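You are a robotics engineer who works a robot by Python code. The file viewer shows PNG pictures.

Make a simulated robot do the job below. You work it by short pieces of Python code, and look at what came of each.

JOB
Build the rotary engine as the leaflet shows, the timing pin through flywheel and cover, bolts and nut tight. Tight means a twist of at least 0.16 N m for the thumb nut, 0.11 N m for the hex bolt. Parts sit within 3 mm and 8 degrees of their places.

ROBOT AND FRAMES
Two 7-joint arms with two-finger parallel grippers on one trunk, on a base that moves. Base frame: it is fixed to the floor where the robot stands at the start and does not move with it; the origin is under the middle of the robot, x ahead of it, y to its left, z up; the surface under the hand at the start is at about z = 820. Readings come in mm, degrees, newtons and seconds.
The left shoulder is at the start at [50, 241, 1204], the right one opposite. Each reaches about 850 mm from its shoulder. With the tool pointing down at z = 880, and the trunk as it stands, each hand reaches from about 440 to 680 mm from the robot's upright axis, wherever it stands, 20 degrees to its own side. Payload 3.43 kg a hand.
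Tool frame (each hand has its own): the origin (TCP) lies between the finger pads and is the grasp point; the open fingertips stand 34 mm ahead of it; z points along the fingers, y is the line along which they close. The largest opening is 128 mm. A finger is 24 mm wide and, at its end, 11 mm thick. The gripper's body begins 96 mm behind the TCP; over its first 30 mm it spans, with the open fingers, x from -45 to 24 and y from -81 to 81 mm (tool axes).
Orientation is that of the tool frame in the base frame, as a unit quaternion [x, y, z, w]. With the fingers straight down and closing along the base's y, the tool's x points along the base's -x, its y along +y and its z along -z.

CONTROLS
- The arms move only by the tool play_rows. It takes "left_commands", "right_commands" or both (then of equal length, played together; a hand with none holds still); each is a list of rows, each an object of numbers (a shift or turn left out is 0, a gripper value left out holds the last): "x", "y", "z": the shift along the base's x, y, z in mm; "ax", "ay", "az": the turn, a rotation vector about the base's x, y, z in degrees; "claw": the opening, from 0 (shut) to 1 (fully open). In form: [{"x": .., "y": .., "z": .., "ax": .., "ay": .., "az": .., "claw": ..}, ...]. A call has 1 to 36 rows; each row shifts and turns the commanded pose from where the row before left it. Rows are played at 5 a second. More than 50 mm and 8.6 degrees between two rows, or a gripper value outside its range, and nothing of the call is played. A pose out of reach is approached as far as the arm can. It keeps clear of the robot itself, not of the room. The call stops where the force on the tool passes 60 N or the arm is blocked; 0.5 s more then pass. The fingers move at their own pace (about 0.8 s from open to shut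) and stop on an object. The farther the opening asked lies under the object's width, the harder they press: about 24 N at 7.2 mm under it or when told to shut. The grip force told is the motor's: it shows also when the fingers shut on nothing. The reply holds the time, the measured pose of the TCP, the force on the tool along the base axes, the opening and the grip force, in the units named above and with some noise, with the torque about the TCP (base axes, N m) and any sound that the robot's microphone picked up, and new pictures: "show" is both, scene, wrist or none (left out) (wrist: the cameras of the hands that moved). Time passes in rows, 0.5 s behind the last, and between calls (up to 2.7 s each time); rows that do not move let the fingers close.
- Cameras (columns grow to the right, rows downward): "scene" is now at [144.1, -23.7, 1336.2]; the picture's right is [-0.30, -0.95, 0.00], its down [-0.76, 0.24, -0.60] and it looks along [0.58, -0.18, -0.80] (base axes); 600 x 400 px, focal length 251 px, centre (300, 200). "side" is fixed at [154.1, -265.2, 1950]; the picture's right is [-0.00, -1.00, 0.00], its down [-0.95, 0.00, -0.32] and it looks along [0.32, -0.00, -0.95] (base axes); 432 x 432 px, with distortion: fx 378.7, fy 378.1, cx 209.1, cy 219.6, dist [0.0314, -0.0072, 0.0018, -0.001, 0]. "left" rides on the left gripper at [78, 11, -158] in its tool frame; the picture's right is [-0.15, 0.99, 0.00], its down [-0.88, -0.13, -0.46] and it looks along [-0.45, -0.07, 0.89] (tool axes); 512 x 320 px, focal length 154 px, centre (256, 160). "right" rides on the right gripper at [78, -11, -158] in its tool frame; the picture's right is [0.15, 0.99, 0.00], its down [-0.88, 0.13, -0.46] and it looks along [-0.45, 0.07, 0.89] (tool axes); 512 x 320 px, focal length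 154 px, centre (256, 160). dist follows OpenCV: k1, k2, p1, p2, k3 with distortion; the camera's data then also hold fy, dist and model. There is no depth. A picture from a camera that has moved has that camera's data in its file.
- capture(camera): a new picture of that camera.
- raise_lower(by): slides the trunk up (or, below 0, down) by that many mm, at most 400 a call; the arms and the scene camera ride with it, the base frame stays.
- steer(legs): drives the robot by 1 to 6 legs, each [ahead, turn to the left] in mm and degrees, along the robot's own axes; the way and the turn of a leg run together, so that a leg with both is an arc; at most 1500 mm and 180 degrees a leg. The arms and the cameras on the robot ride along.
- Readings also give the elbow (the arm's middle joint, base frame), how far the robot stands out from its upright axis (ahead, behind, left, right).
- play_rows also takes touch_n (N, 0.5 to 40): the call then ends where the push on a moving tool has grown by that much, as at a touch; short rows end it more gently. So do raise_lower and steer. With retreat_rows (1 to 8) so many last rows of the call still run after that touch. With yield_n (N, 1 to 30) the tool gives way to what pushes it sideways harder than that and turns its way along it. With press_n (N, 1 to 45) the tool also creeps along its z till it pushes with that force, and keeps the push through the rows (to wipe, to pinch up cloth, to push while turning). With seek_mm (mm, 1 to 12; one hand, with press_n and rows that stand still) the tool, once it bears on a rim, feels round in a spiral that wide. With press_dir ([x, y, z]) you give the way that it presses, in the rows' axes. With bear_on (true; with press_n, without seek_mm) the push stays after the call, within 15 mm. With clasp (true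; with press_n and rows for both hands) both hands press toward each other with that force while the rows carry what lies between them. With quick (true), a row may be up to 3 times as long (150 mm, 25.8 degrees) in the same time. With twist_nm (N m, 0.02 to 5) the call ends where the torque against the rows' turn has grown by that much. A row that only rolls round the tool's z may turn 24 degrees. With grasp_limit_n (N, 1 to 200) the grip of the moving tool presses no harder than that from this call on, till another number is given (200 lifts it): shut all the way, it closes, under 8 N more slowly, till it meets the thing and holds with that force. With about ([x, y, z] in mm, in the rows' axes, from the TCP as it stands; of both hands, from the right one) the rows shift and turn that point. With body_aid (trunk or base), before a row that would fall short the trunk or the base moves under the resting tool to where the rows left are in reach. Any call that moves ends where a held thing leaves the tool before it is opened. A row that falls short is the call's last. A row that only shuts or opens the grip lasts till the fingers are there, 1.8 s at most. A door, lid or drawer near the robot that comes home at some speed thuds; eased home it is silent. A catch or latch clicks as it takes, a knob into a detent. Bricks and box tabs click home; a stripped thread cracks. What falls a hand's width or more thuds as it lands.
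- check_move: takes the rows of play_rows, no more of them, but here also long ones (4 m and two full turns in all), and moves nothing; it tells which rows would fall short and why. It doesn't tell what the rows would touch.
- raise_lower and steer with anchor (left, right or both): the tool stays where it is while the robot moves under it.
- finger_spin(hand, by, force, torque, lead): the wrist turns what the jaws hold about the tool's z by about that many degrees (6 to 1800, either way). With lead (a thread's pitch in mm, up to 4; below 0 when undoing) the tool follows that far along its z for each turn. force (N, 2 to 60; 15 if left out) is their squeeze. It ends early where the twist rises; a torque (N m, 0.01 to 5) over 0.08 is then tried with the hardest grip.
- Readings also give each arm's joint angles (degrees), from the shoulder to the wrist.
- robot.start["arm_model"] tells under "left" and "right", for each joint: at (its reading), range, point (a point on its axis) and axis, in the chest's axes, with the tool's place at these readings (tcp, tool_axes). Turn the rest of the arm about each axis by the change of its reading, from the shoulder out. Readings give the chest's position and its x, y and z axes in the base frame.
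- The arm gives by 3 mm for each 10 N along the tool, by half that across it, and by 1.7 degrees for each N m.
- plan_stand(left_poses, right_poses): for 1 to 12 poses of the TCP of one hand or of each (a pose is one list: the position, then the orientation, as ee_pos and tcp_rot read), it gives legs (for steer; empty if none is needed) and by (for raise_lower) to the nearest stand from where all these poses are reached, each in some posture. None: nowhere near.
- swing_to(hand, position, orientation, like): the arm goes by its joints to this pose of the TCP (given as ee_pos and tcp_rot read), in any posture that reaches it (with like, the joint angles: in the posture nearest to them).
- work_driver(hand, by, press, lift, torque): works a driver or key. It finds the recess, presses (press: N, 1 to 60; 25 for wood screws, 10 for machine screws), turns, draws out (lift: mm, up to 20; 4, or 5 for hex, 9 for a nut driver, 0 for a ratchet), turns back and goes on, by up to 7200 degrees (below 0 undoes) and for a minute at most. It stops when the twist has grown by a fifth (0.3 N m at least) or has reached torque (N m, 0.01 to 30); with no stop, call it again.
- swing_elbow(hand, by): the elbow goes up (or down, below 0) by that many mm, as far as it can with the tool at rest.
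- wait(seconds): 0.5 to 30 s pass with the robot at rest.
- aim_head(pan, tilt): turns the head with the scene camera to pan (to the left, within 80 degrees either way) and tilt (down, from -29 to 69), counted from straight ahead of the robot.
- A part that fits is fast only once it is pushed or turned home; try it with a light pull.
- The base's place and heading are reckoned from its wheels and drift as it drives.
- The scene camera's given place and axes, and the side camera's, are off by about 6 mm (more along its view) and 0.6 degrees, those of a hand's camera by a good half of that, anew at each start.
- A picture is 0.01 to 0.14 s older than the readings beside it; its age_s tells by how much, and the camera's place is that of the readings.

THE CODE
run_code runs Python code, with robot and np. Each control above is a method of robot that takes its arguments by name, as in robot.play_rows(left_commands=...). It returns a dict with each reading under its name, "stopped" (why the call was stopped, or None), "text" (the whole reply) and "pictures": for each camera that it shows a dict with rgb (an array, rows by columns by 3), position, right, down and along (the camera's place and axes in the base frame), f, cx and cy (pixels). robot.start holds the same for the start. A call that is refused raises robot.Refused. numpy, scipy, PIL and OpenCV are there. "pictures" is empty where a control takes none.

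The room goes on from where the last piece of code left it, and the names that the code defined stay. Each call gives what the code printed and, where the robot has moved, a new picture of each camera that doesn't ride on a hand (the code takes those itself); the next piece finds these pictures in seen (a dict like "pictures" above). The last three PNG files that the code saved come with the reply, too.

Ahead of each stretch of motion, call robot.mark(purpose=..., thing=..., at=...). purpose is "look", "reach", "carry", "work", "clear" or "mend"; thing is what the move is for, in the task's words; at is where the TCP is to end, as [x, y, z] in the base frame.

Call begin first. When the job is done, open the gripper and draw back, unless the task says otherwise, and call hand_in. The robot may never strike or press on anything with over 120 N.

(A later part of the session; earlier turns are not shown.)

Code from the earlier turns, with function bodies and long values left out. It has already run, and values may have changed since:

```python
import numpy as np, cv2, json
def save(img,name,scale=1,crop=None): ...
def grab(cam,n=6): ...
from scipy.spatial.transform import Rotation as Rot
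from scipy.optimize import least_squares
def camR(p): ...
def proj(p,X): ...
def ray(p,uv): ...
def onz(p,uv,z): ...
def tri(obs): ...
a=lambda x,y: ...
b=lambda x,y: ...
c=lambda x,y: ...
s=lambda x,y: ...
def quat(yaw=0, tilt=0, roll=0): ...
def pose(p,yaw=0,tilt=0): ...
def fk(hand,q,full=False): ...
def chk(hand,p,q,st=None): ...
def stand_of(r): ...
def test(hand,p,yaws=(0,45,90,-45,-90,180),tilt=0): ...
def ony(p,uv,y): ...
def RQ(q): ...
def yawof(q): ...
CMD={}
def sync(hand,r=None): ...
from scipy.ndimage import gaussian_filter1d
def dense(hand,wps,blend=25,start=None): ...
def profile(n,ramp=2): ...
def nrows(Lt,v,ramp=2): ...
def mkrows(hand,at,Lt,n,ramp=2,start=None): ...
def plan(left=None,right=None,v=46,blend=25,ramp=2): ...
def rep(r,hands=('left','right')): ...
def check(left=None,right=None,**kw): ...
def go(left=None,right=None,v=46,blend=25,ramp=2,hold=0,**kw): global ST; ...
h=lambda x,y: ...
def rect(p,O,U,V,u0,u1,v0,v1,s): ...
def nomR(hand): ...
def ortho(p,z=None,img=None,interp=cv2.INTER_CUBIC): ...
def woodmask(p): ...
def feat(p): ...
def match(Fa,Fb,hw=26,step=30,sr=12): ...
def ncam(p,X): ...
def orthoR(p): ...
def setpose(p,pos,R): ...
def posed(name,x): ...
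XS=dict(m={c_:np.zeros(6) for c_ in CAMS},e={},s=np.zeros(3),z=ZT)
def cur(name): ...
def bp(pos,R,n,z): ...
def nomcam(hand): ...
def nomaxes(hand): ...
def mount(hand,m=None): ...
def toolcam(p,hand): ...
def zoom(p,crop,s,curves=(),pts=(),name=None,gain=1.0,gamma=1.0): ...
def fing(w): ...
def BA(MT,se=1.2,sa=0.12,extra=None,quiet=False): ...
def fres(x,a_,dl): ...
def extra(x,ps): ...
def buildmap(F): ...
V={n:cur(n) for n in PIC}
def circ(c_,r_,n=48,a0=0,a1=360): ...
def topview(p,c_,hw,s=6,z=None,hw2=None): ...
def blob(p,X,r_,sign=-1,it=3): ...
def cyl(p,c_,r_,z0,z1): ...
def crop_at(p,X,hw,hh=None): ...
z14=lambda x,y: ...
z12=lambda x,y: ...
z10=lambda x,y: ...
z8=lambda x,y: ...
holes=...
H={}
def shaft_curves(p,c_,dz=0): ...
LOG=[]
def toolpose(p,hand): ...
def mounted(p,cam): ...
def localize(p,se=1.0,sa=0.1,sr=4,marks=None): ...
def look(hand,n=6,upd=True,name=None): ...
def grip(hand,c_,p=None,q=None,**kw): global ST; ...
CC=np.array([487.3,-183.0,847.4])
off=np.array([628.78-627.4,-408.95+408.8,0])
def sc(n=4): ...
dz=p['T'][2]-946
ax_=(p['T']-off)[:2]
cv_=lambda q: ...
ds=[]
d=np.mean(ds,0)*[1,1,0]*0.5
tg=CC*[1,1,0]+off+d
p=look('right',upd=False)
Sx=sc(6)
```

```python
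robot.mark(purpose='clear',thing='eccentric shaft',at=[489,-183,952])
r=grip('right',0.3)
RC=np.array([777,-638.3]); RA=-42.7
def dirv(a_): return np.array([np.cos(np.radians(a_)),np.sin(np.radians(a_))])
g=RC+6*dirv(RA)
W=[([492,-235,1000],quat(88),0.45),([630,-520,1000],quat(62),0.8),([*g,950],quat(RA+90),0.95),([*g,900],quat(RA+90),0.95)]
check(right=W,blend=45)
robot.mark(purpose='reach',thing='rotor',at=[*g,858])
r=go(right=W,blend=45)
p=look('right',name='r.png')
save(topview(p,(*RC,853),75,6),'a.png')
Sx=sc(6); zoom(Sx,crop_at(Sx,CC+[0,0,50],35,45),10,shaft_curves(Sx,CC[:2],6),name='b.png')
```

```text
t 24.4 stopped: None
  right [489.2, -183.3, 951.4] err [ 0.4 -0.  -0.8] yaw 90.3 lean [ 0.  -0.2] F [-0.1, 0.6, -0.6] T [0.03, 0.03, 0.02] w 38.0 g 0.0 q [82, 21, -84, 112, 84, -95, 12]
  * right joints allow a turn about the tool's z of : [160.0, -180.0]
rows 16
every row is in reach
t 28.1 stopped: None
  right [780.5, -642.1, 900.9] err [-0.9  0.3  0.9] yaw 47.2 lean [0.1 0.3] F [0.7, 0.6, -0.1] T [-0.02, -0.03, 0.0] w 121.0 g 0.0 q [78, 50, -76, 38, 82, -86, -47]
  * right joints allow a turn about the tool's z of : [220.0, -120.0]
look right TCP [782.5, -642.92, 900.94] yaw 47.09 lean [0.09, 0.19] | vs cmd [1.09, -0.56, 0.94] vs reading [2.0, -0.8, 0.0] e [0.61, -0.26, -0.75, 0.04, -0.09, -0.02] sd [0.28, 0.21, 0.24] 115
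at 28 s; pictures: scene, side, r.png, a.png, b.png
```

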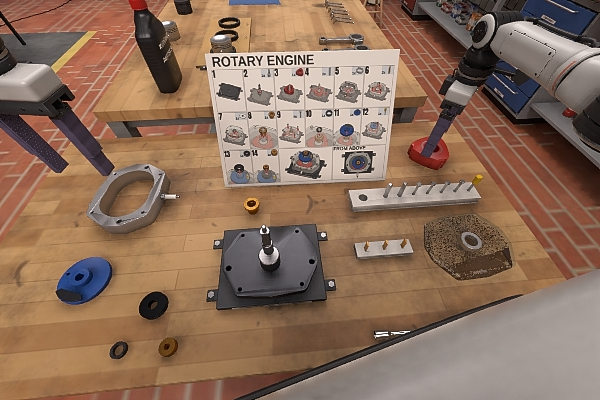

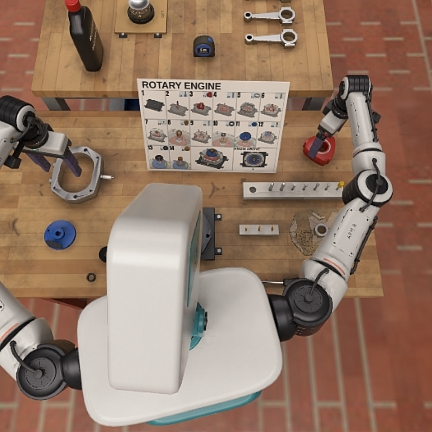

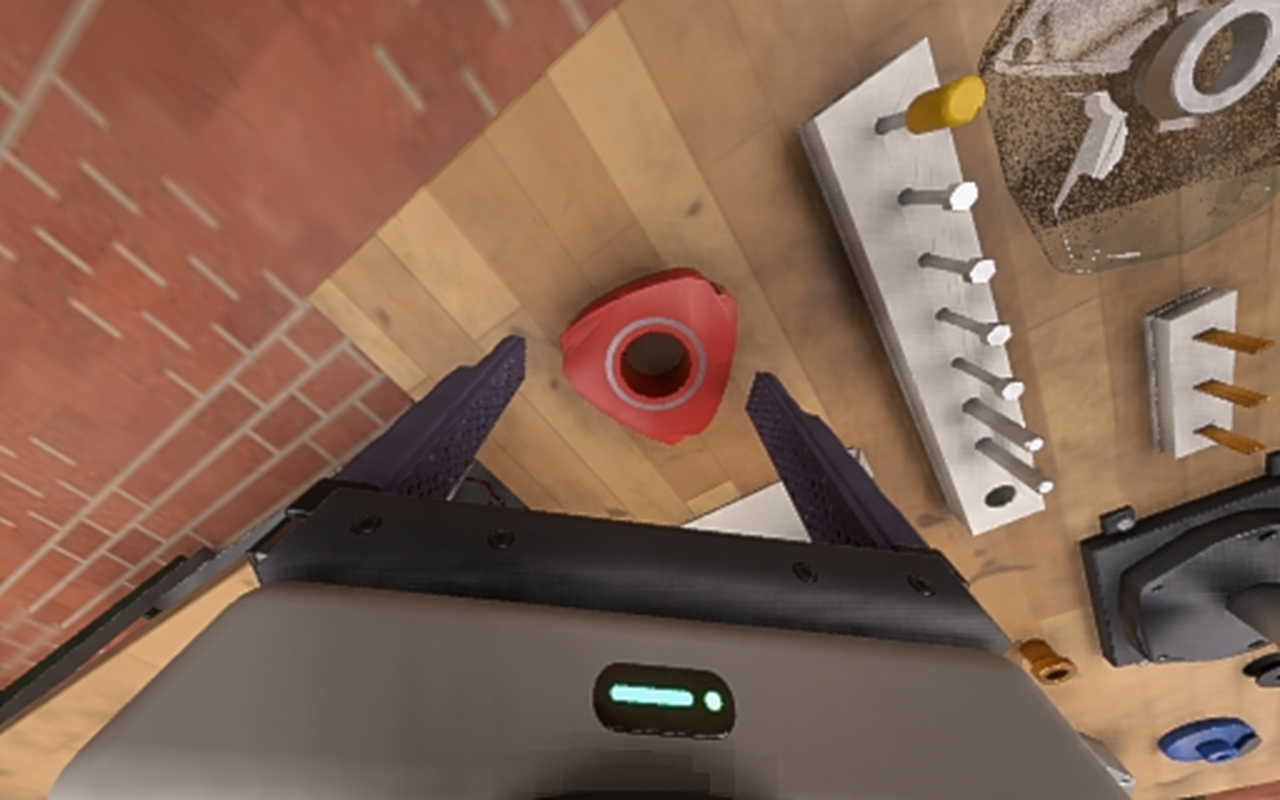

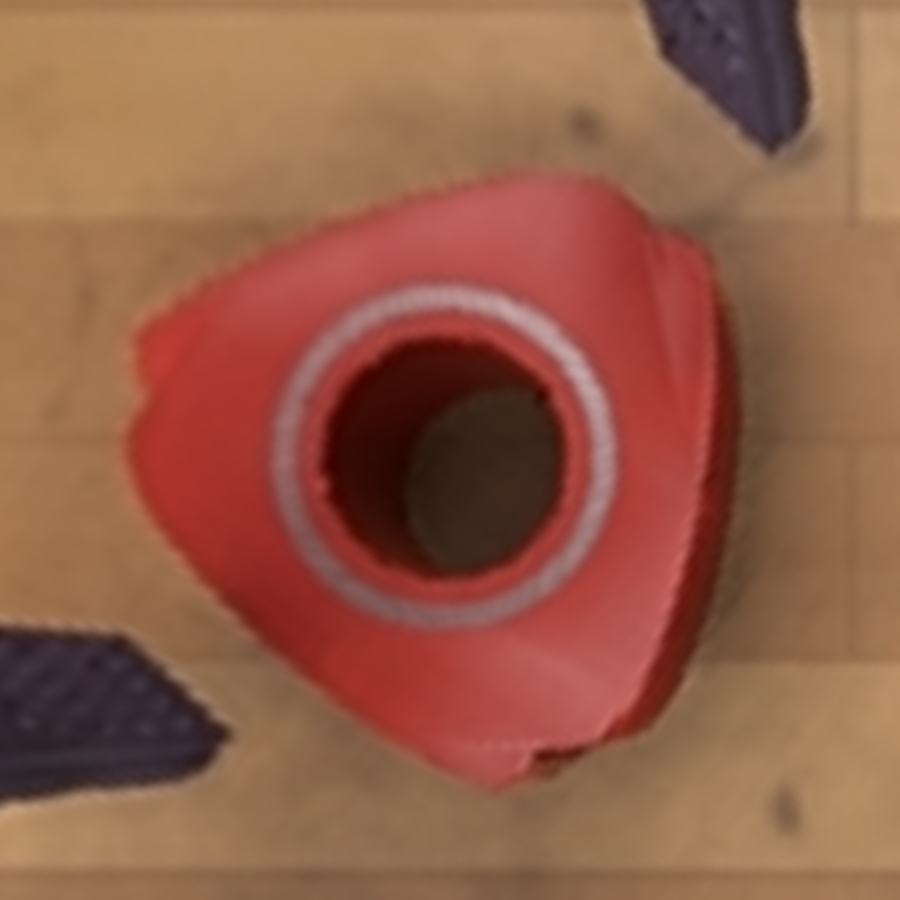

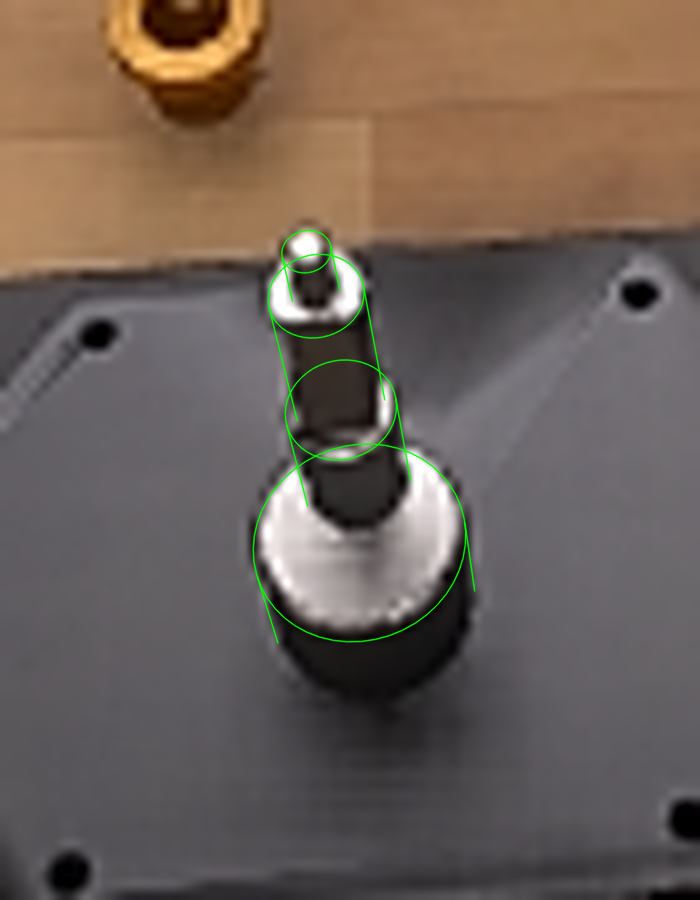

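```python
from scipy.ndimage import map_coordinates
def chan(p,ch):
    a_=p['rgb'].astype(np.float32)
    if callable(ch): return ch(a_)
    return {'L':a_.mean(2),'R':a_[...,0],'G':a_[...,1],'B':a_[...,2],'RG':a_[...,0]-a_[...,1],'RB':a_[...,0]-a_[...,2],'logL':40*np.log(a_.mean(2)+10)}[ch]
def edges(p,X,N,sr=2.5,ch='L',pol=0,thr=4,ridge=False):
    # X: model points, N: unit normals (3D). returns offsets along N (mm), strengths
    im=chan(p,ch); ts=np.arange(-sr-1,sr+1.01,0.1); Q=X[:,None,:]+ts[None,:,None]*N[:,None,:]
    u=proj(p,Q.reshape(-1,3))-0.5; v=map_coordinates(im,[u[:,1],u[:,0]],order=3,mode='nearest').reshape(len(X),-1)
    g=gaussian_filter1d(v,5,axis=1,order=1)*10 if not ridge else -gaussian_filter1d(v,8,axis=1,order=2)*100
    g=np.abs(g) if pol==0 else g*pol
    k=g[:,10:-10].argmax(1)+10; st=g[np.arange(len(X)),k]; ok=(st>thr)&(k>10)&(k<len(ts)-11)
    return ts[k],st*ok
def fitcirc(views,c_,r_,ch='L',pol=0,sr=2.5,arc=(0,360),fixz=False,fixr=False,ridge=False,thr=4,quiet=False):
    v=np.r_[np.array(c_,float),r_]; views=views if isinstance(views,list) else [views]
    if len(views)==1: fixz=True
    for it in range(4):
        obs=[]
        for q in views:
            t=np.radians(np.linspace(*(arc if not isinstance(arc,list) else arc[len(obs)]),60)); N=np.stack([np.cos(t),np.sin(t),0*t],1); X=v[:3]+v[3]*N
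            o,st=edges(q,X,N,sr if it<2 else min(sr,1.5),ch,pol,thr,ridge); E=(X+o[:,None]*N)[st>0]; D=E-q['position']; res=np.linalg.norm(v[:3]-q['position'])/q['f']
            obs.append((np.array(q['position']),D,np.sqrt(np.minimum(st[st>0]/max(np.median(st[st>0]),1e-6),1.3))/res))
        v0=v.copy()
        def f(v):
            out=[w*(np.linalg.norm((o+D*((v[2]-o[2])/D[:,2])[:,None])[:,:2]-v[:2],axis=1)-v[3]) for o,D,w in obs]
            return np.r_[np.concatenate(out),100*fixz*(v[2]-c_[2]),100*fixr*(v[3]-r_)]
        s_=least_squares(f,v,loss='soft_l1',f_scale=0.2); v=s_.x
    if not quiet: print('circle',np.round(v,2).tolist(),'n',[len(o[1]) for o in obs],'rms px %.2f'%np.sqrt(np.mean(f(v)[:-2]**2)))
    return v
pRot=p
v=fitcirc([p,V['S2'],V['L1'],V['D0'],Sx],(776,-637.3,853),26.5,'B',1,ridge=True,thr=0.5)
v=fitcirc([p,V['S2'],V['L1'],V['D0'],Sx],(776,-637.3,853),20,'R',1)
v1=fitcirc(p,v[:3],26.5,'B',1,ridge=True,thr=0.5); v2=fitcirc(p,v[:3],20,'R',1)
# polar plot of the outline
def polar(p,c_,r0,r1,a0=0,a1=360,s=8,sa=4):
    rr=np.arange(r1,r0,-1/s); aa=np.radians(np.arange(a0,a1,1/sa)); RR,AA=np.meshgrid(rr,aa,indexing='ij')
    X=np.stack([c_[0]+RR*np.cos(AA),c_[1]+RR*np.sin(AA),np.full_like(RR,c_[2])],-1); m=(proj(p,X.reshape(-1,3))-0.5).reshape(RR.shape+(2,)).astype(np.float32)
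    return cv2.remap(p['rgb'],m[...,0],m[...,1],cv2.INTER_CUBIC)
ims=[polar(p,v1[:3],36,62,a_-60,a_+60,10,10) for a_ in(-42,78,198)]
for im in ims: im[:,600]=(0,255,0); im[20::50,::6]=(0,255,255)
save(np.vstack(ims),'a.png')
```

```text
circle [775.68, -637.59, 854.03, 26.46] n [60, 59, 57, 60, 39] rms px 0.11
circle [775.68, -637.51, 853.27, 20.24] n [60, 60, 60, 44, 34] rms px 0.21
circle [775.79, -637.36, 853.27, 26.66] n [60] rms px 0.14
circle [775.66, -637.53, 853.27, 20.3] n [60] rms px 0.15
at 28 s; pictures: a.png
```

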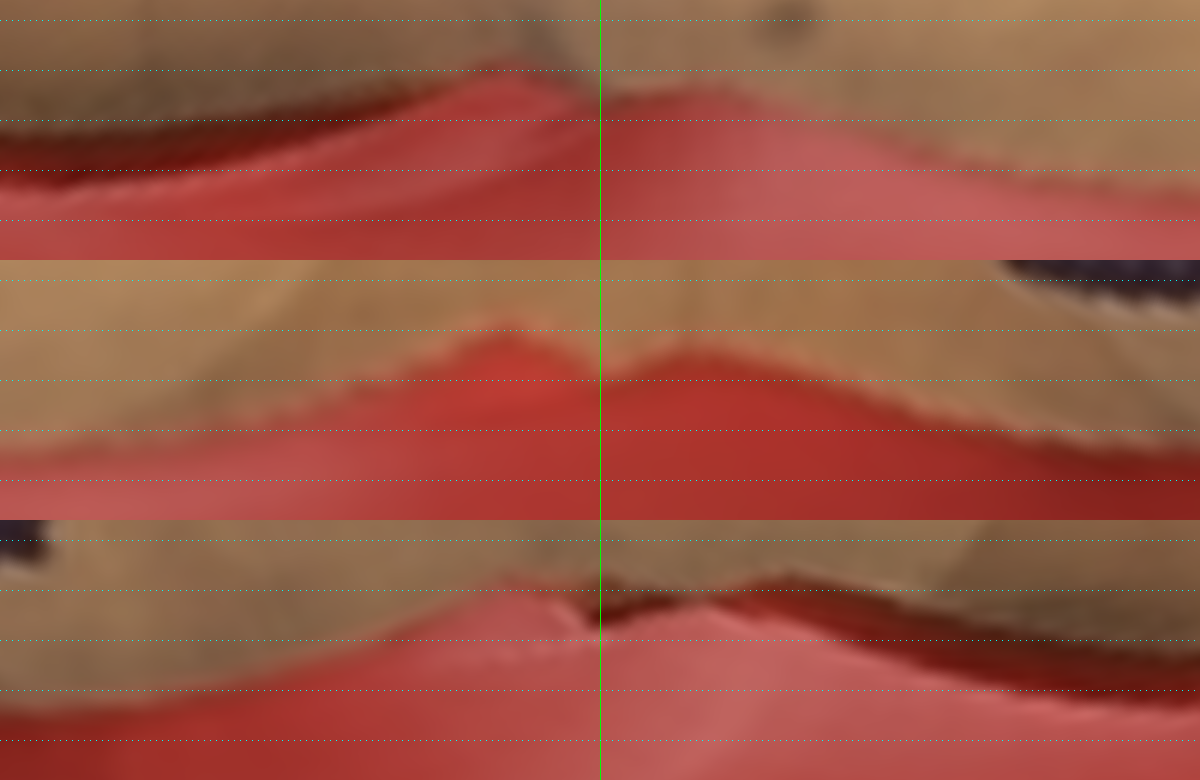

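```python
import matplotlib; matplotlib.use('Agg'); import matplotlib.pyplot as plt
```

```text
Traceback (most recent call last):
  File "code29", line 2, in <module>
    import matplotlib; matplotlib.use('Agg'); import matplotlib.pyplot as plt
    ^^^^^^^^^^^^^^^^^
ModuleNotFoundError: No module named 'matplotlib'
at 28 s; pictures: none, as the robot has not moved
```

```python
RC=np.array([775.7,-637.5,853.5])
aa=np.arange(-102,258,2.0); t=np.radians(aa); N=np.stack([np.cos(t),np.sin(t),0*t],1); X=RC+50*N
o,st=edges(p,X,N,9,lambda a_:100*(a_[...,0]-a_[...,1])/(a_[...,0]+10),-1,1)
rr=(50+o).reshape(3,60)
for k in range(60): print(int(aa[k]+42),np.round(rr[:,k],1),end=' | ' if k%4!=3 else '\n')
save(topview(p,RC,62,9),'a.png')
pS=LOG[2]['p']
save(np.hstack([zoom(pS,(300,90,360,175),10),zoom(p,(452,105,512,190),10)]),'b.png')
save(np.hstack([topview(V['L2'],(690,165,853),115,3.5,hw2=100),topview(Sx,(690,165,853),115,3.5,hw2=100)]),'c.png')
```

```text
-60 [48.6 43.1 43. ] | -58 [48.3 43.1 42.9] | -56 [48.5 43.2 42.8] | -54 [48.4 43.5 43. ]
-52 [48.4 43.7 43.3] | -50 [48.7 44.  43.4] | -48 [48.8 43.7 43.5] | -46 [48.8 44.  43.5]
-44 [49.1 44.2 44. ] | -42 [49.4 44.3 44.7] | -40 [49.8 45.1 45. ] | -38 [50.  45.6 45.3]
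-36 [50.  45.6 45.7] | -34 [50.4 45.9 46.2] | -32 [51.  46.8 46.8] | -30 [51.1 46.9 47.8]
-28 [51.  48.  48.3] | -26 [51.1 48.7 48.8] | -24 [51.6 49.9 49.4] | -22 [52.1 50.  50.5]
-20 [52.6 50.5 51.3] | -18 [53.  51.8 52.1] | -16 [53.8 52.1 53. ] | -14 [54.3 53.8 53.8]
-12 [55.4 54.4 55.2] | -10 [55.8 54.9 56.1] | -8 [55.8 54.7 56.2] | -6 [54.9 54.  55.6]
-4 [54.5 53.2 55.7] | -2 [52.5 52.5 55.5] | 0 [51.9 50.4 53.1] | 2 [52.5 50.7 53.4]
4 [52.7 51.6 54.2] | 6 [52.9 52.4 54.5] | 8 [53.1 52.9 54.5] | 10 [53.3 52.9 54.7]
12 [53.4 52.8 54.7] | 14 [52.7 52.3 55.1] | 16 [52.3 51.7 55.6] | 18 [51.8 51.3 55.9]
20 [51.3 50.8 56. ] | 22 [50.2 50.2 55.6] | 24 [50.3 49.4 55.2] | 26 [49.9 48.9 54.8]
28 [49.2 48.  54.3] | 30 [48.4 47.5 53.4] | 32 [47.6 46.6 52.8] | 34 [47.  46.2 52.5]
36 [46.3 45.8 52. ] | 38 [46.1 45.4 51.2] | 40 [45.7 45.1 51.2] | 42 [44.7 44.3 50.4]
44 [44.5 44.  50.3] | 46 [44.5 43.9 49.8] | 48 [44.2 43.4 49.6] | 50 [44.1 43.  49.2]
52 [43.7 43.1 49.1] | 54 [43.3 43.  48.6] | 56 [43.3 42.9 48.5] | 58 [43.4 43.1 48.3]
at 28 s; pictures: a.png, b.png, c.png
```

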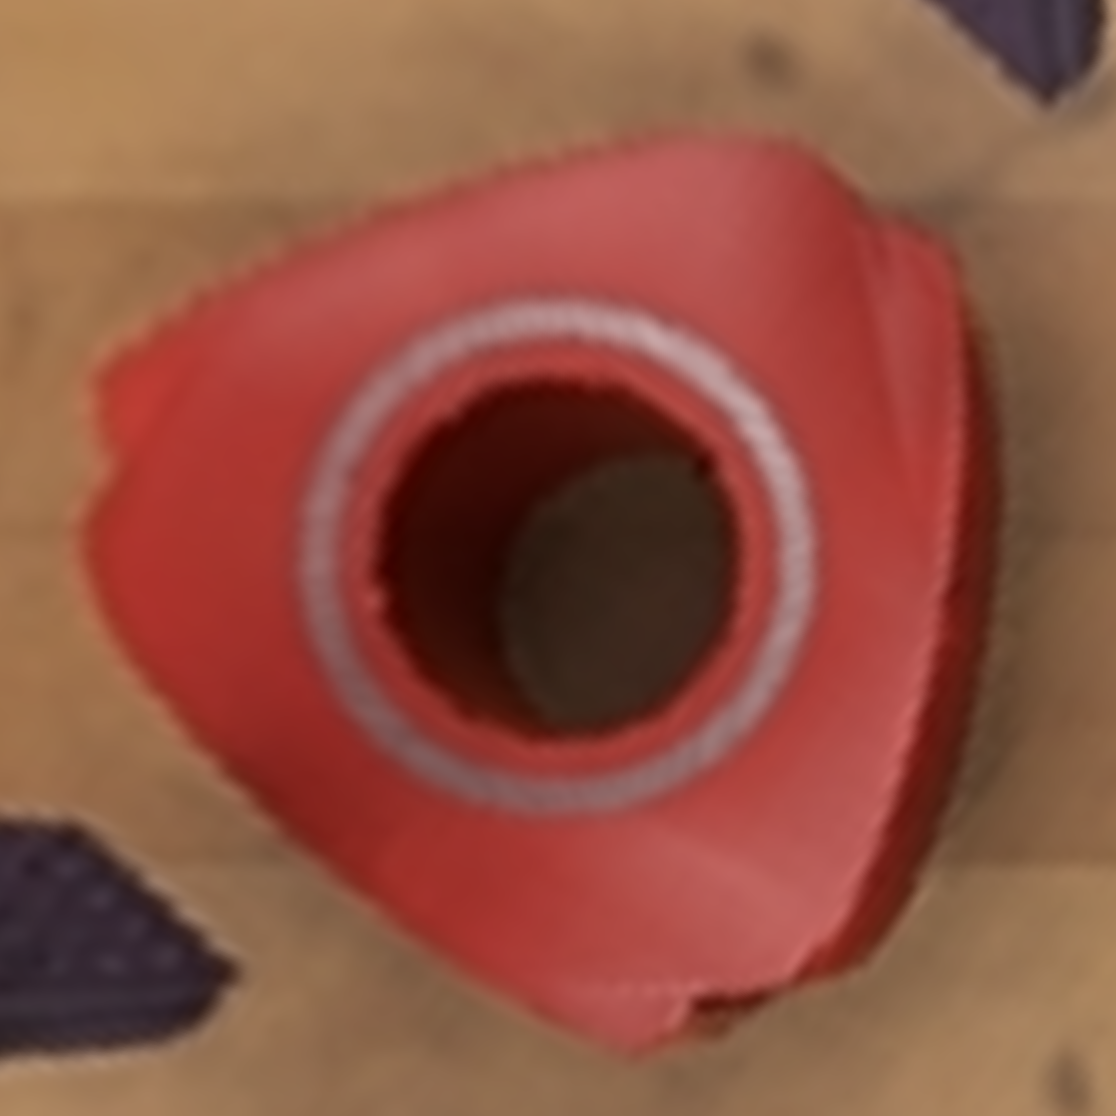

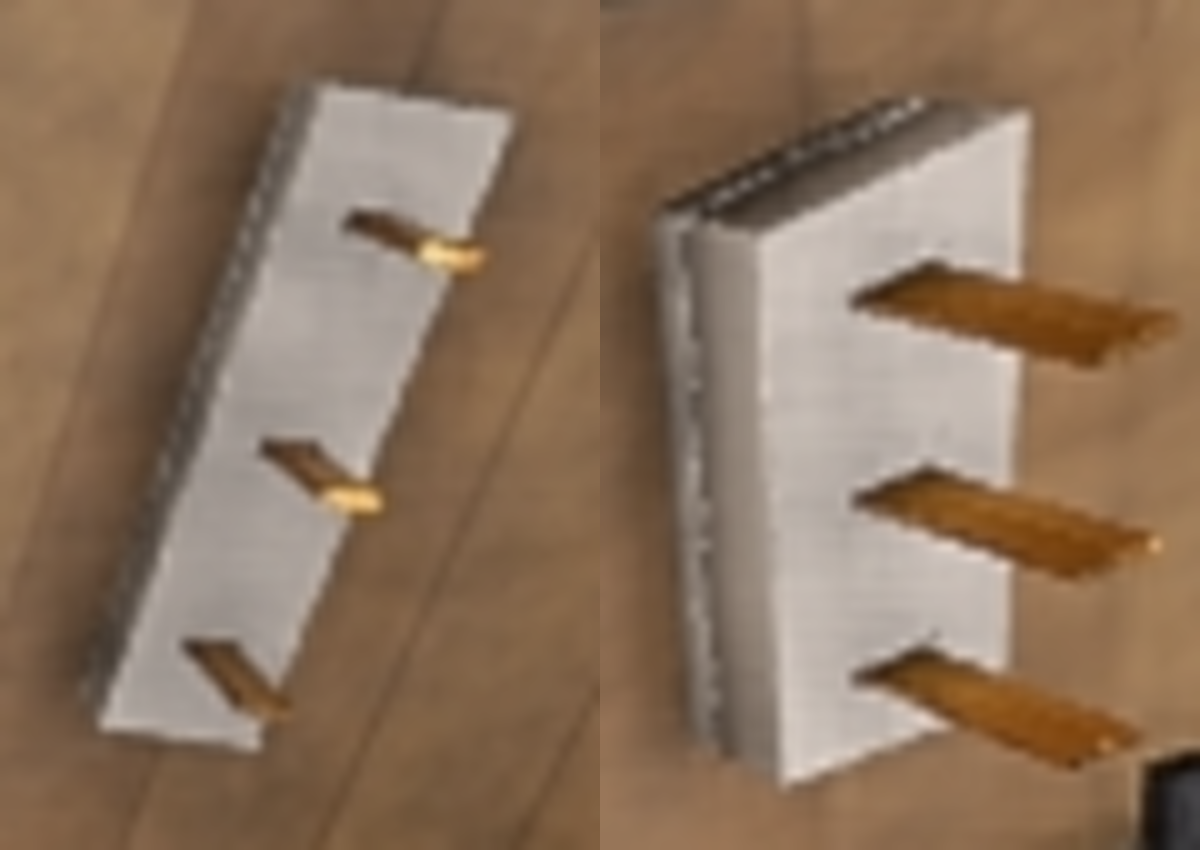

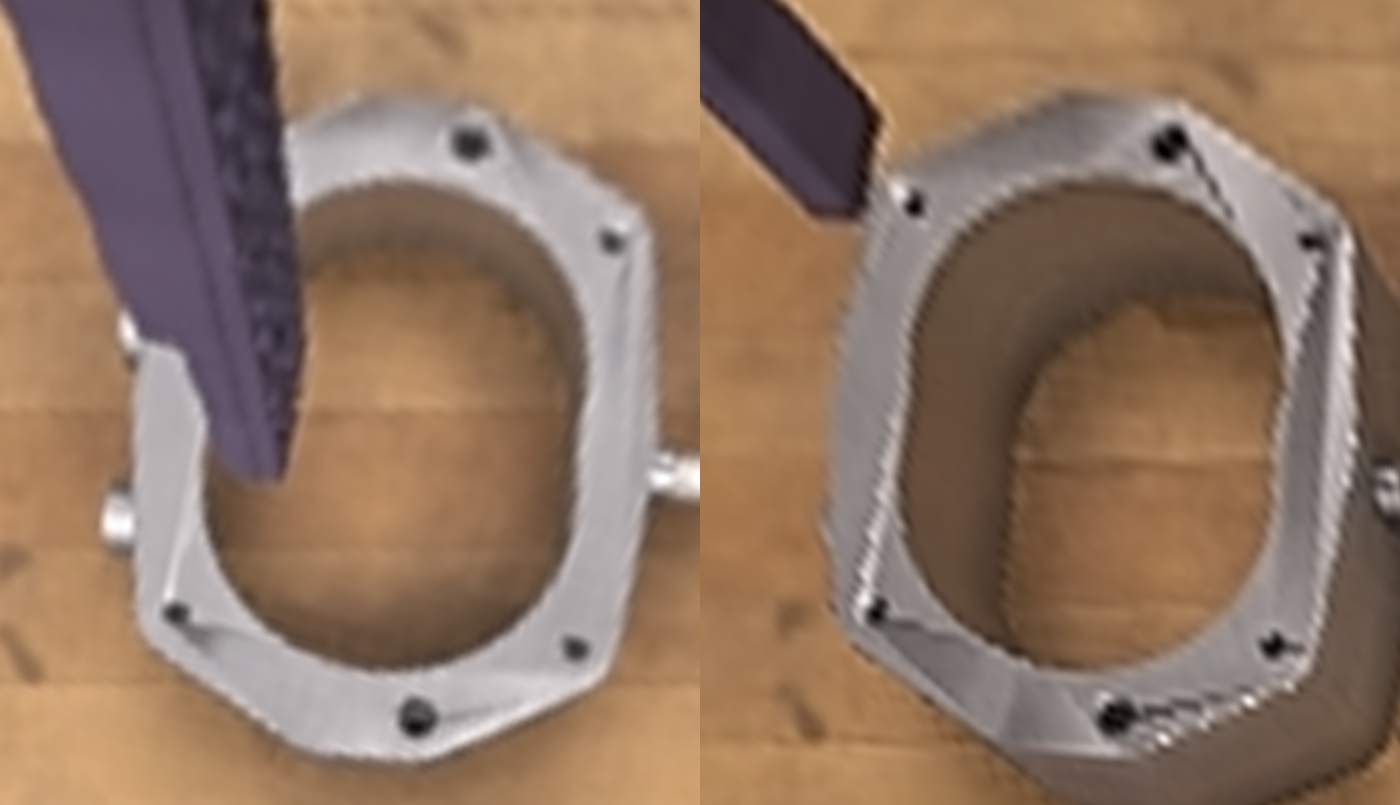

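```python
RA=-41.8; g=RC[:2]+6.5*dirv(RA)
r=go(right=[([*g,885],quat(RA+90)),([*g,858.5],quat(RA+90),0.88)],v=20,ramp=1)
r=grip('right',0)
p=look('right',name='r.png')
v1=fitcirc(p,RC,26.6,'B',1,ridge=True,thr=0.5); v2=fitcirc(p,RC,20.25,'R',1)
print('in tool',p['TR'].inv().apply(v2[:3]-p['T']))
save(topview(p,RC,70,7),'a.png')
```

```text
t 29.5 stopped: None
  right [778.8, -642.4, 858.1] err [-1.7 -0.6 -0.4] yaw 48.4 lean [0.  0.3] F [0.2, -0.1, -0.5] T [0.02, 0.0, -0.02] w 112.3 g 0.2 q [73, 48, -76, 35, 82, -82, -49]
  * right joints allow a turn about the tool's z of : [220.0, -120.0]
t 31.0 stopped: None
  right [778.9, -642.4, 858.0] err [-1.6 -0.6 -0.5] yaw 48.4 lean [-0.1 -0.3] F [-0.1, -0.4, -0.4] T [-0.08, -0.04, 0.0] w 97.6 g 23.7 q [73, 48, -76, 36, 82, -82, -49]
  * right joints allow a turn about the tool's z of : [220.0, -120.0]
look right TCP [779.96, -641.69, 857.27] yaw 48.33 lean [0.06, -0.32] | vs cmd [-0.58, 0.14, -1.23] vs reading [1.1, 0.7, -0.7] e [0.15, -0.49, -0.02, 0.02, -0.06, -0.04] sd [0.26, 0.21, 0.22] 78
circle [775.54, -637.59, 853.5, 26.68] n [60] rms px 0.28
circle [775.67, -637.6, 853.5, 20.53] n [60] rms px 0.19
in tool [-0.2  5.9  3.7]
at 31 s; pictures: scene, side, r.png, a.png
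```

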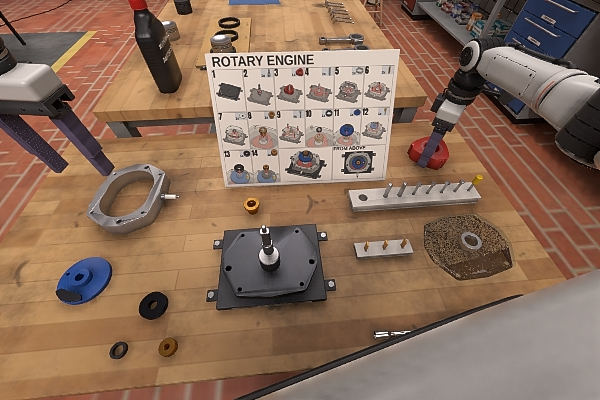

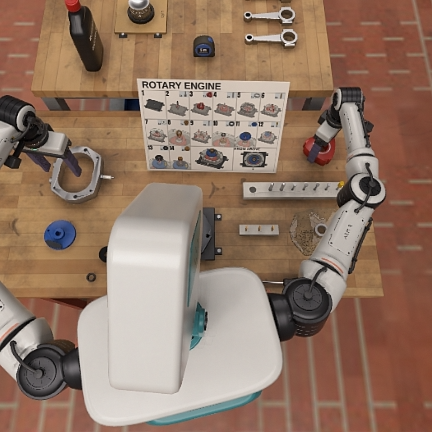

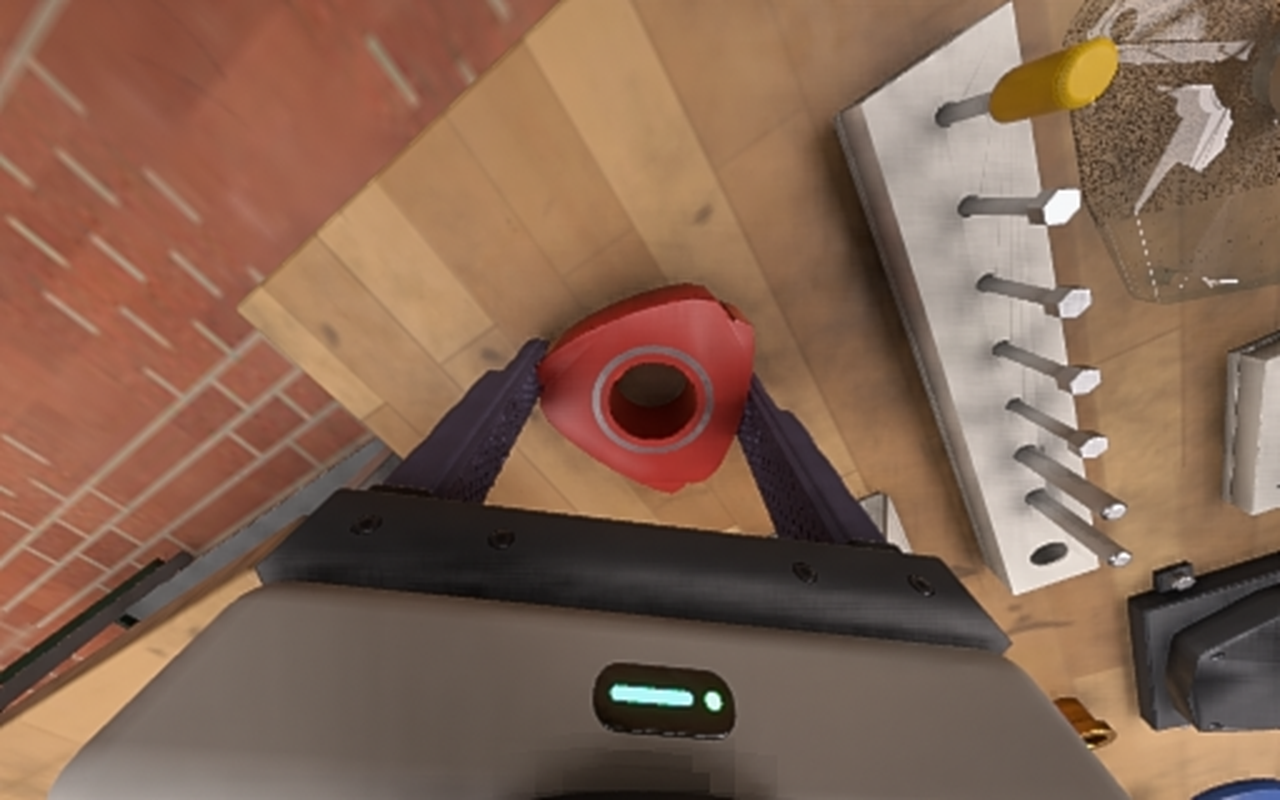

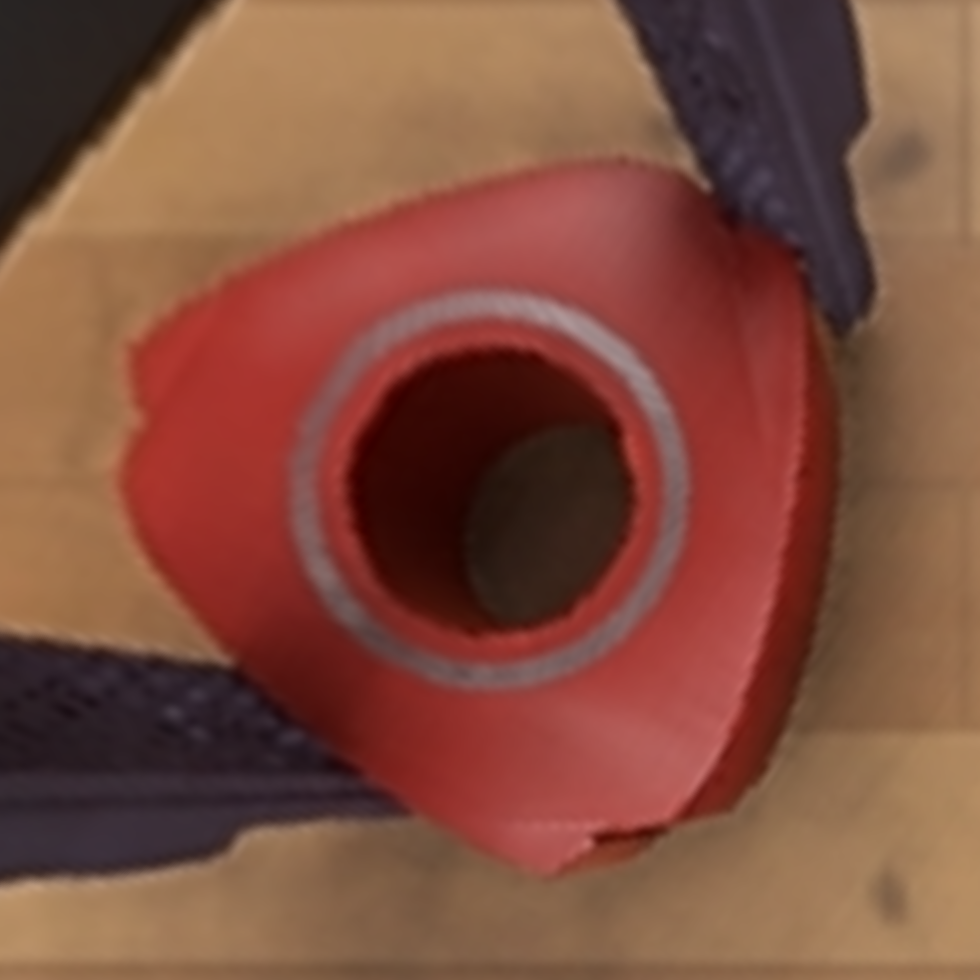

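```python
rot_t=np.array([-0.2,5.9,3.7]); rot_a=RA-yawof(p['TR'])
pSeat=LOG[5]['p']
lb=fitcirc([pSeat,Sx],(478,-183,881),18,'L',-1,arc=[(150,290),(60,300)],sr=2)
lb1=fitcirc([Sx],(478,-183,881),18,'L',-1,arc=(40,320),sr=2)
yw=-rot_a; print('yaw',yw)
LB=np.array([478.2,-183.0])
T0=LB-Rot.from_quat(quat(yw)).apply(rot_t)[:2]
W=[([778,-641,915],None),([660,-545,1000],quat(62)),([540,-300,1025],quat(82)),([T0[0]+4,T0[1],1025],quat(yw)),([T0[0]+3,T0[1],926],quat(yw))]
check(right=W,v=36,blend=14)
robot.mark(purpose='carry',thing='rotor',at=[*T0,887])
r=go(right=W,v=36,blend=14,ramp=3)
p=look('right',name='r.png')
cc=p['T']+p['TR'].apply(rot_t); print(cc)
v1=fitcirc(p,cc,26.6,'B',1,ridge=True,thr=0.5)
Sx=sc(6)
save(np.hstack([zoom(p,(216,110,306,210),7,[circ([*LB,881],19.7),circ(cc,20.25)]),zoom(Sx,crop_at(Sx,CC+[0,0,50],45,50),7,[circ([*LB,881],19.7),circ(cc,20.25)])]),'a.png')
```

```text
circle [478.01, -183.2, 882.7, 18.56] n [59, 60] rms px 0.23
circle [479.04, -183.02, 881.0, 18.66] n [60] rms px 0.26
yaw 90.12685769070205
rows 23
every row is in reach
t 36.3 stopped: None
  right [485.6, -183.5, 926.0] err [-1.5 -0.3  0. ] yaw 89.8 lean [-0.2 -0.2] F [0.2, 0.2, -5.2] T [0.01, -0.04, 0.0] w 97.6 g 24.4 q [82, 21, -89, 111, 82, -91, 13]
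  * right joints allow a turn about the tool's z of : [160.0, -180.0]
look right TCP [485.86, -182.37, 926.51] yaw 89.83 lean [-0.12, -0.12] | vs cmd [-1.24, 0.82, 0.51] vs reading [0.3, 1.1, 0.5] e [-0.55, 1.33, -0.46, 0.03, -0.0, 0.0] sd [0.21, 0.21, 0.11] 170
[ 480.  -182.2  922.8]
circle [479.64, -181.89, 922.82, 26.44] n [57] rms px 0.29
at 36 s; pictures: scene, side, r.png, a.png
```

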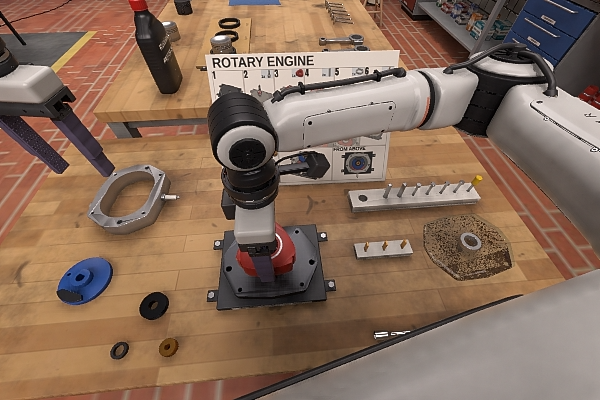

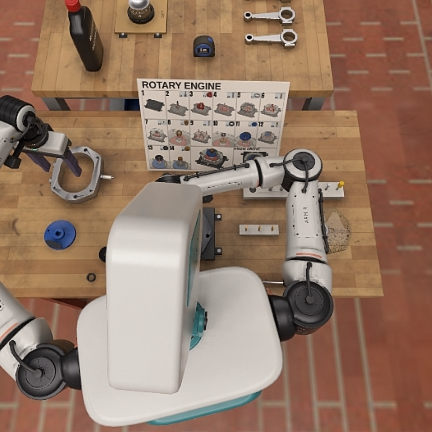

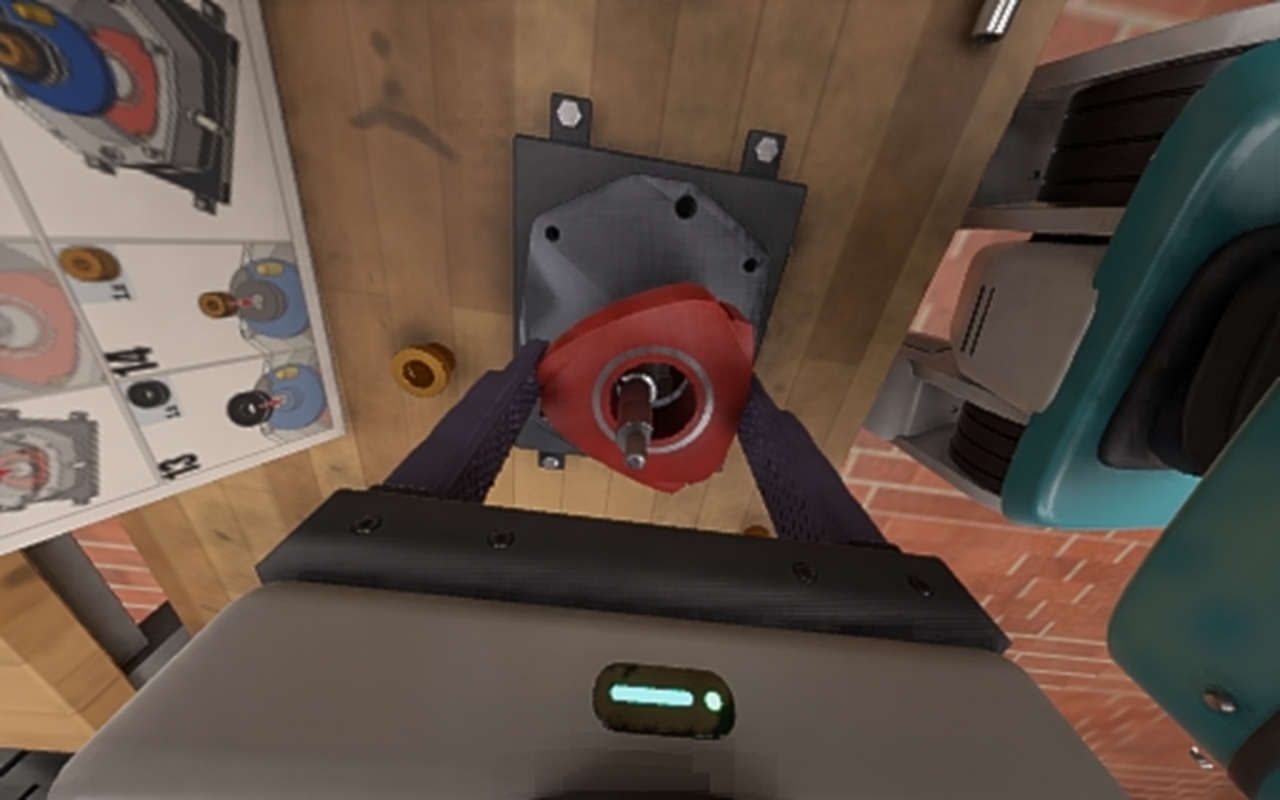

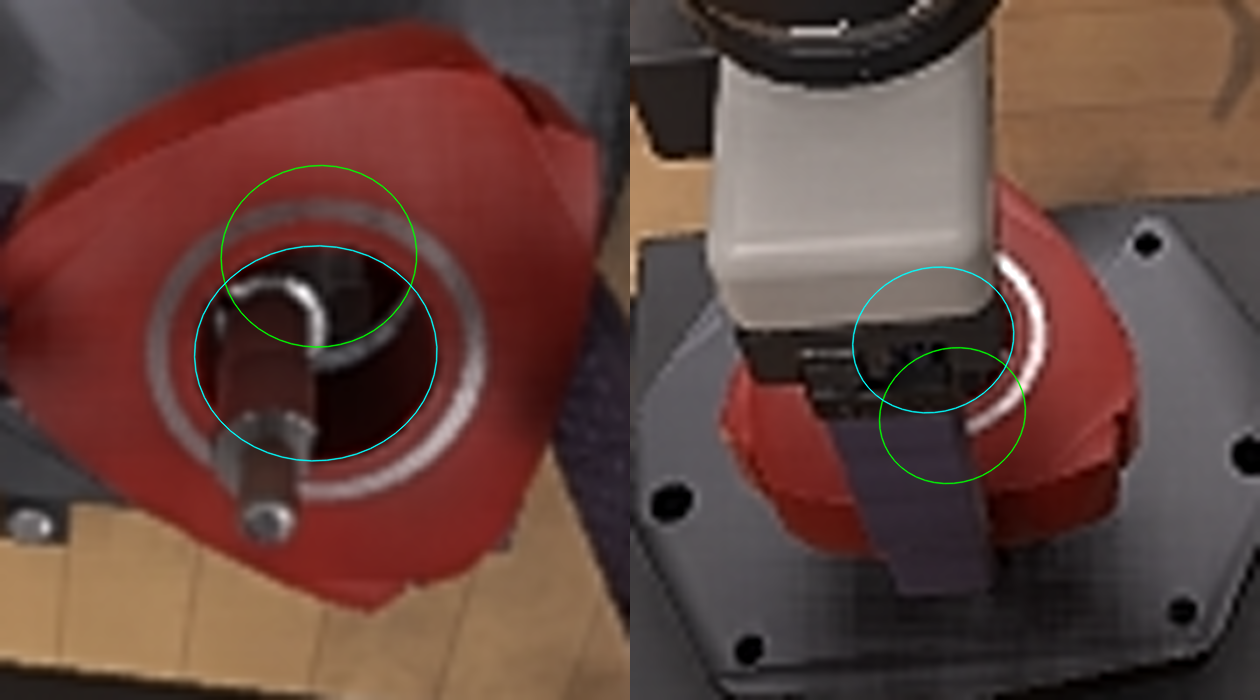

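```python
ds=[]
for k in('DR','FR','NR'):
    u=blob(p,H[k]*[1,1,0]+[0,0,847.4],holes[k][2]); X=onz(p,u,847.4); ds.append(X-H[k]); print(k,np.round(X-H[k],2).tolist())
print('tip',onz(p,(216+268/7,110+521/7),970.5))
d=np.mean(ds,0)[:2]*0.6
sh=np.array([478.1,-183.1])+d-np.array([479.8,-182.05]); tg=p['T'][:2]+sh; print(sh)
r=go(right=[([*tg,924],None),([*tg,882],None)],v=4.5,ramp=1,blend=0,touch_n=9)
p=look('right',upd=False)
```

```text
DR [-0.0, -0.15, 0.18]
FR [0.16, 0.21, 0.07]
NR [-0.16, -0.02, 0.1]
tip [ 487.6 -182.8  970.5]
[-1.7 -1. ]
t 39.5 stopped: stopped in row 12 (right hand): the force on the tool changed by as much as was asked; the commanded pose now lies on the row's line, as far along as the tool got
  right [484.4, -184.4, 887.3] err [ 0.2 -1.   5.3] yaw 90.2 lean [ 0.2 -0.1] F [-0.8, 0.4, -4.8] T [0.0, -0.02, 0.0] w 97.6 g 23.7 q [79, 21, -94, 110, 78, -87, 13]
  * right joints allow a turn about the tool's z of : [170.0, -180.0]
  * stopped in row 12 (right hand) : the force on the tool changed by as much as was asked; the commanded pose now lies on the row's line, as far along as the tool got
look right TCP [484.88, -183.35, 887.11] yaw 90.08 lean [0.2, -0.21] | vs cmd [0.48, 1.05, -0.19] vs reading [0.5, 1.0, -0.2] e [0.93, -0.35, 0.44, -0.04, 0.07, 0.07] sd [0.22, 0.19, 0.1] 135
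at 39 s; pictures: scene, side
```

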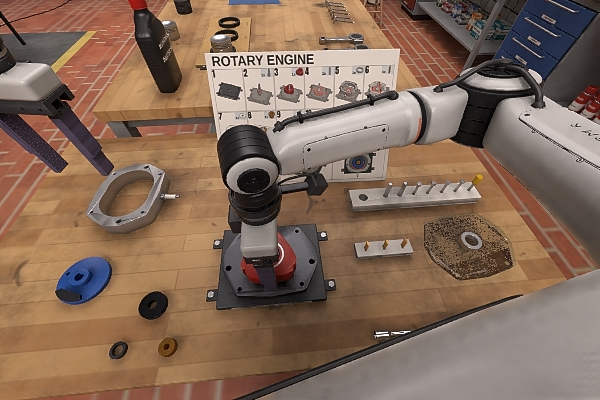

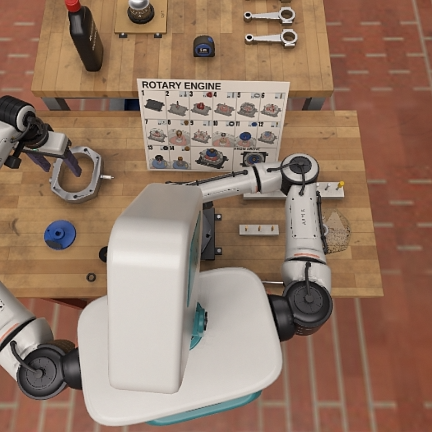

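```python
def adopt(hand,p): CMD[hand]['p']=p['T'].copy(); CMD[hand]['R']=p['TR']
adopt('right',p)
robot.mark(purpose='clear',thing='rotor',at=[485,-183,887])
r=grip('right',0.9)
pRS=look('right',upd=False)
D1=np.array([627.6,-463.9]); D2=np.array([627.65,-498.9])
robot.mark(purpose='reach',thing='first dowel',at=[*D1,897])
W=[([485,-186,935],quat(90),0.9),([505,-275,960],quat(90),0.85),([*D1,950],quat(90),0.25),([*D1,897],quat(90),0.22)]
r=go(right=W,v=42,blend=22,ramp=3)
p=look('right',name='r.png')
Sx=sc(6)
cv_=cyl(p,D1,4,842.3,885)+cyl(p,D2,4,842.3,885)
zoom(p,(230,100,285,185),12,cv_,name='a.png')
save(np.hstack([topview(pRS,(478,-183,883),70,5),topview(Sx,(478,-183,883),70,5)]),'b.png')
```

```text
t 40.8 stopped: None
  right [483.6, -184.2, 887.1] err [-1.3 -0.8 -0. ] yaw 90.0 lean [-0.5 -0.2] F [0.0, -0.8, 0.1] T [0.04, -0.02, -0.01] w 115.6 g 0.1 q [79, 21, -93, 110, 78, -87, 12]
  * right joints allow a turn about the tool's z of : [170.0, -180.0]
look right TCP [484.48, -183.28, 886.08] yaw 90.04 lean [-0.36, -0.14] | vs cmd [-0.41, 0.07, -1.03] vs reading [0.9, 0.9, -1.0] e [-0.66, -0.48, -0.6, 0.05, 0.05, 0.0] sd [0.23, 0.2, 0.11] 128
t 44.3 stopped: None
  right [625.5, -465.3, 894.8] err [-2.1 -1.4 -2.2] yaw 90.0 lean [-0.7  0.6] F [0.6, -0.3, -1.0] T [-0.01, -0.02, -0.01] w 33.1 g 0.1 q [79, 65, -88, 104, 84, -83, -38]
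  * right joints allow a turn about the tool's z of : [210.0, -130.0]
look right TCP [627.4, -465.05, 895.27] yaw 89.92 lean [-0.67, 0.46] | vs cmd [-0.2, -1.15, -1.73] vs reading [1.9, 0.3, 0.5] e [-0.28, -0.82, -0.39, -0.01, -0.06, -0.02] sd [0.22, 0.2, 0.13] 134
at 44 s; pictures: scene, side, r.png, a.png, b.png
```

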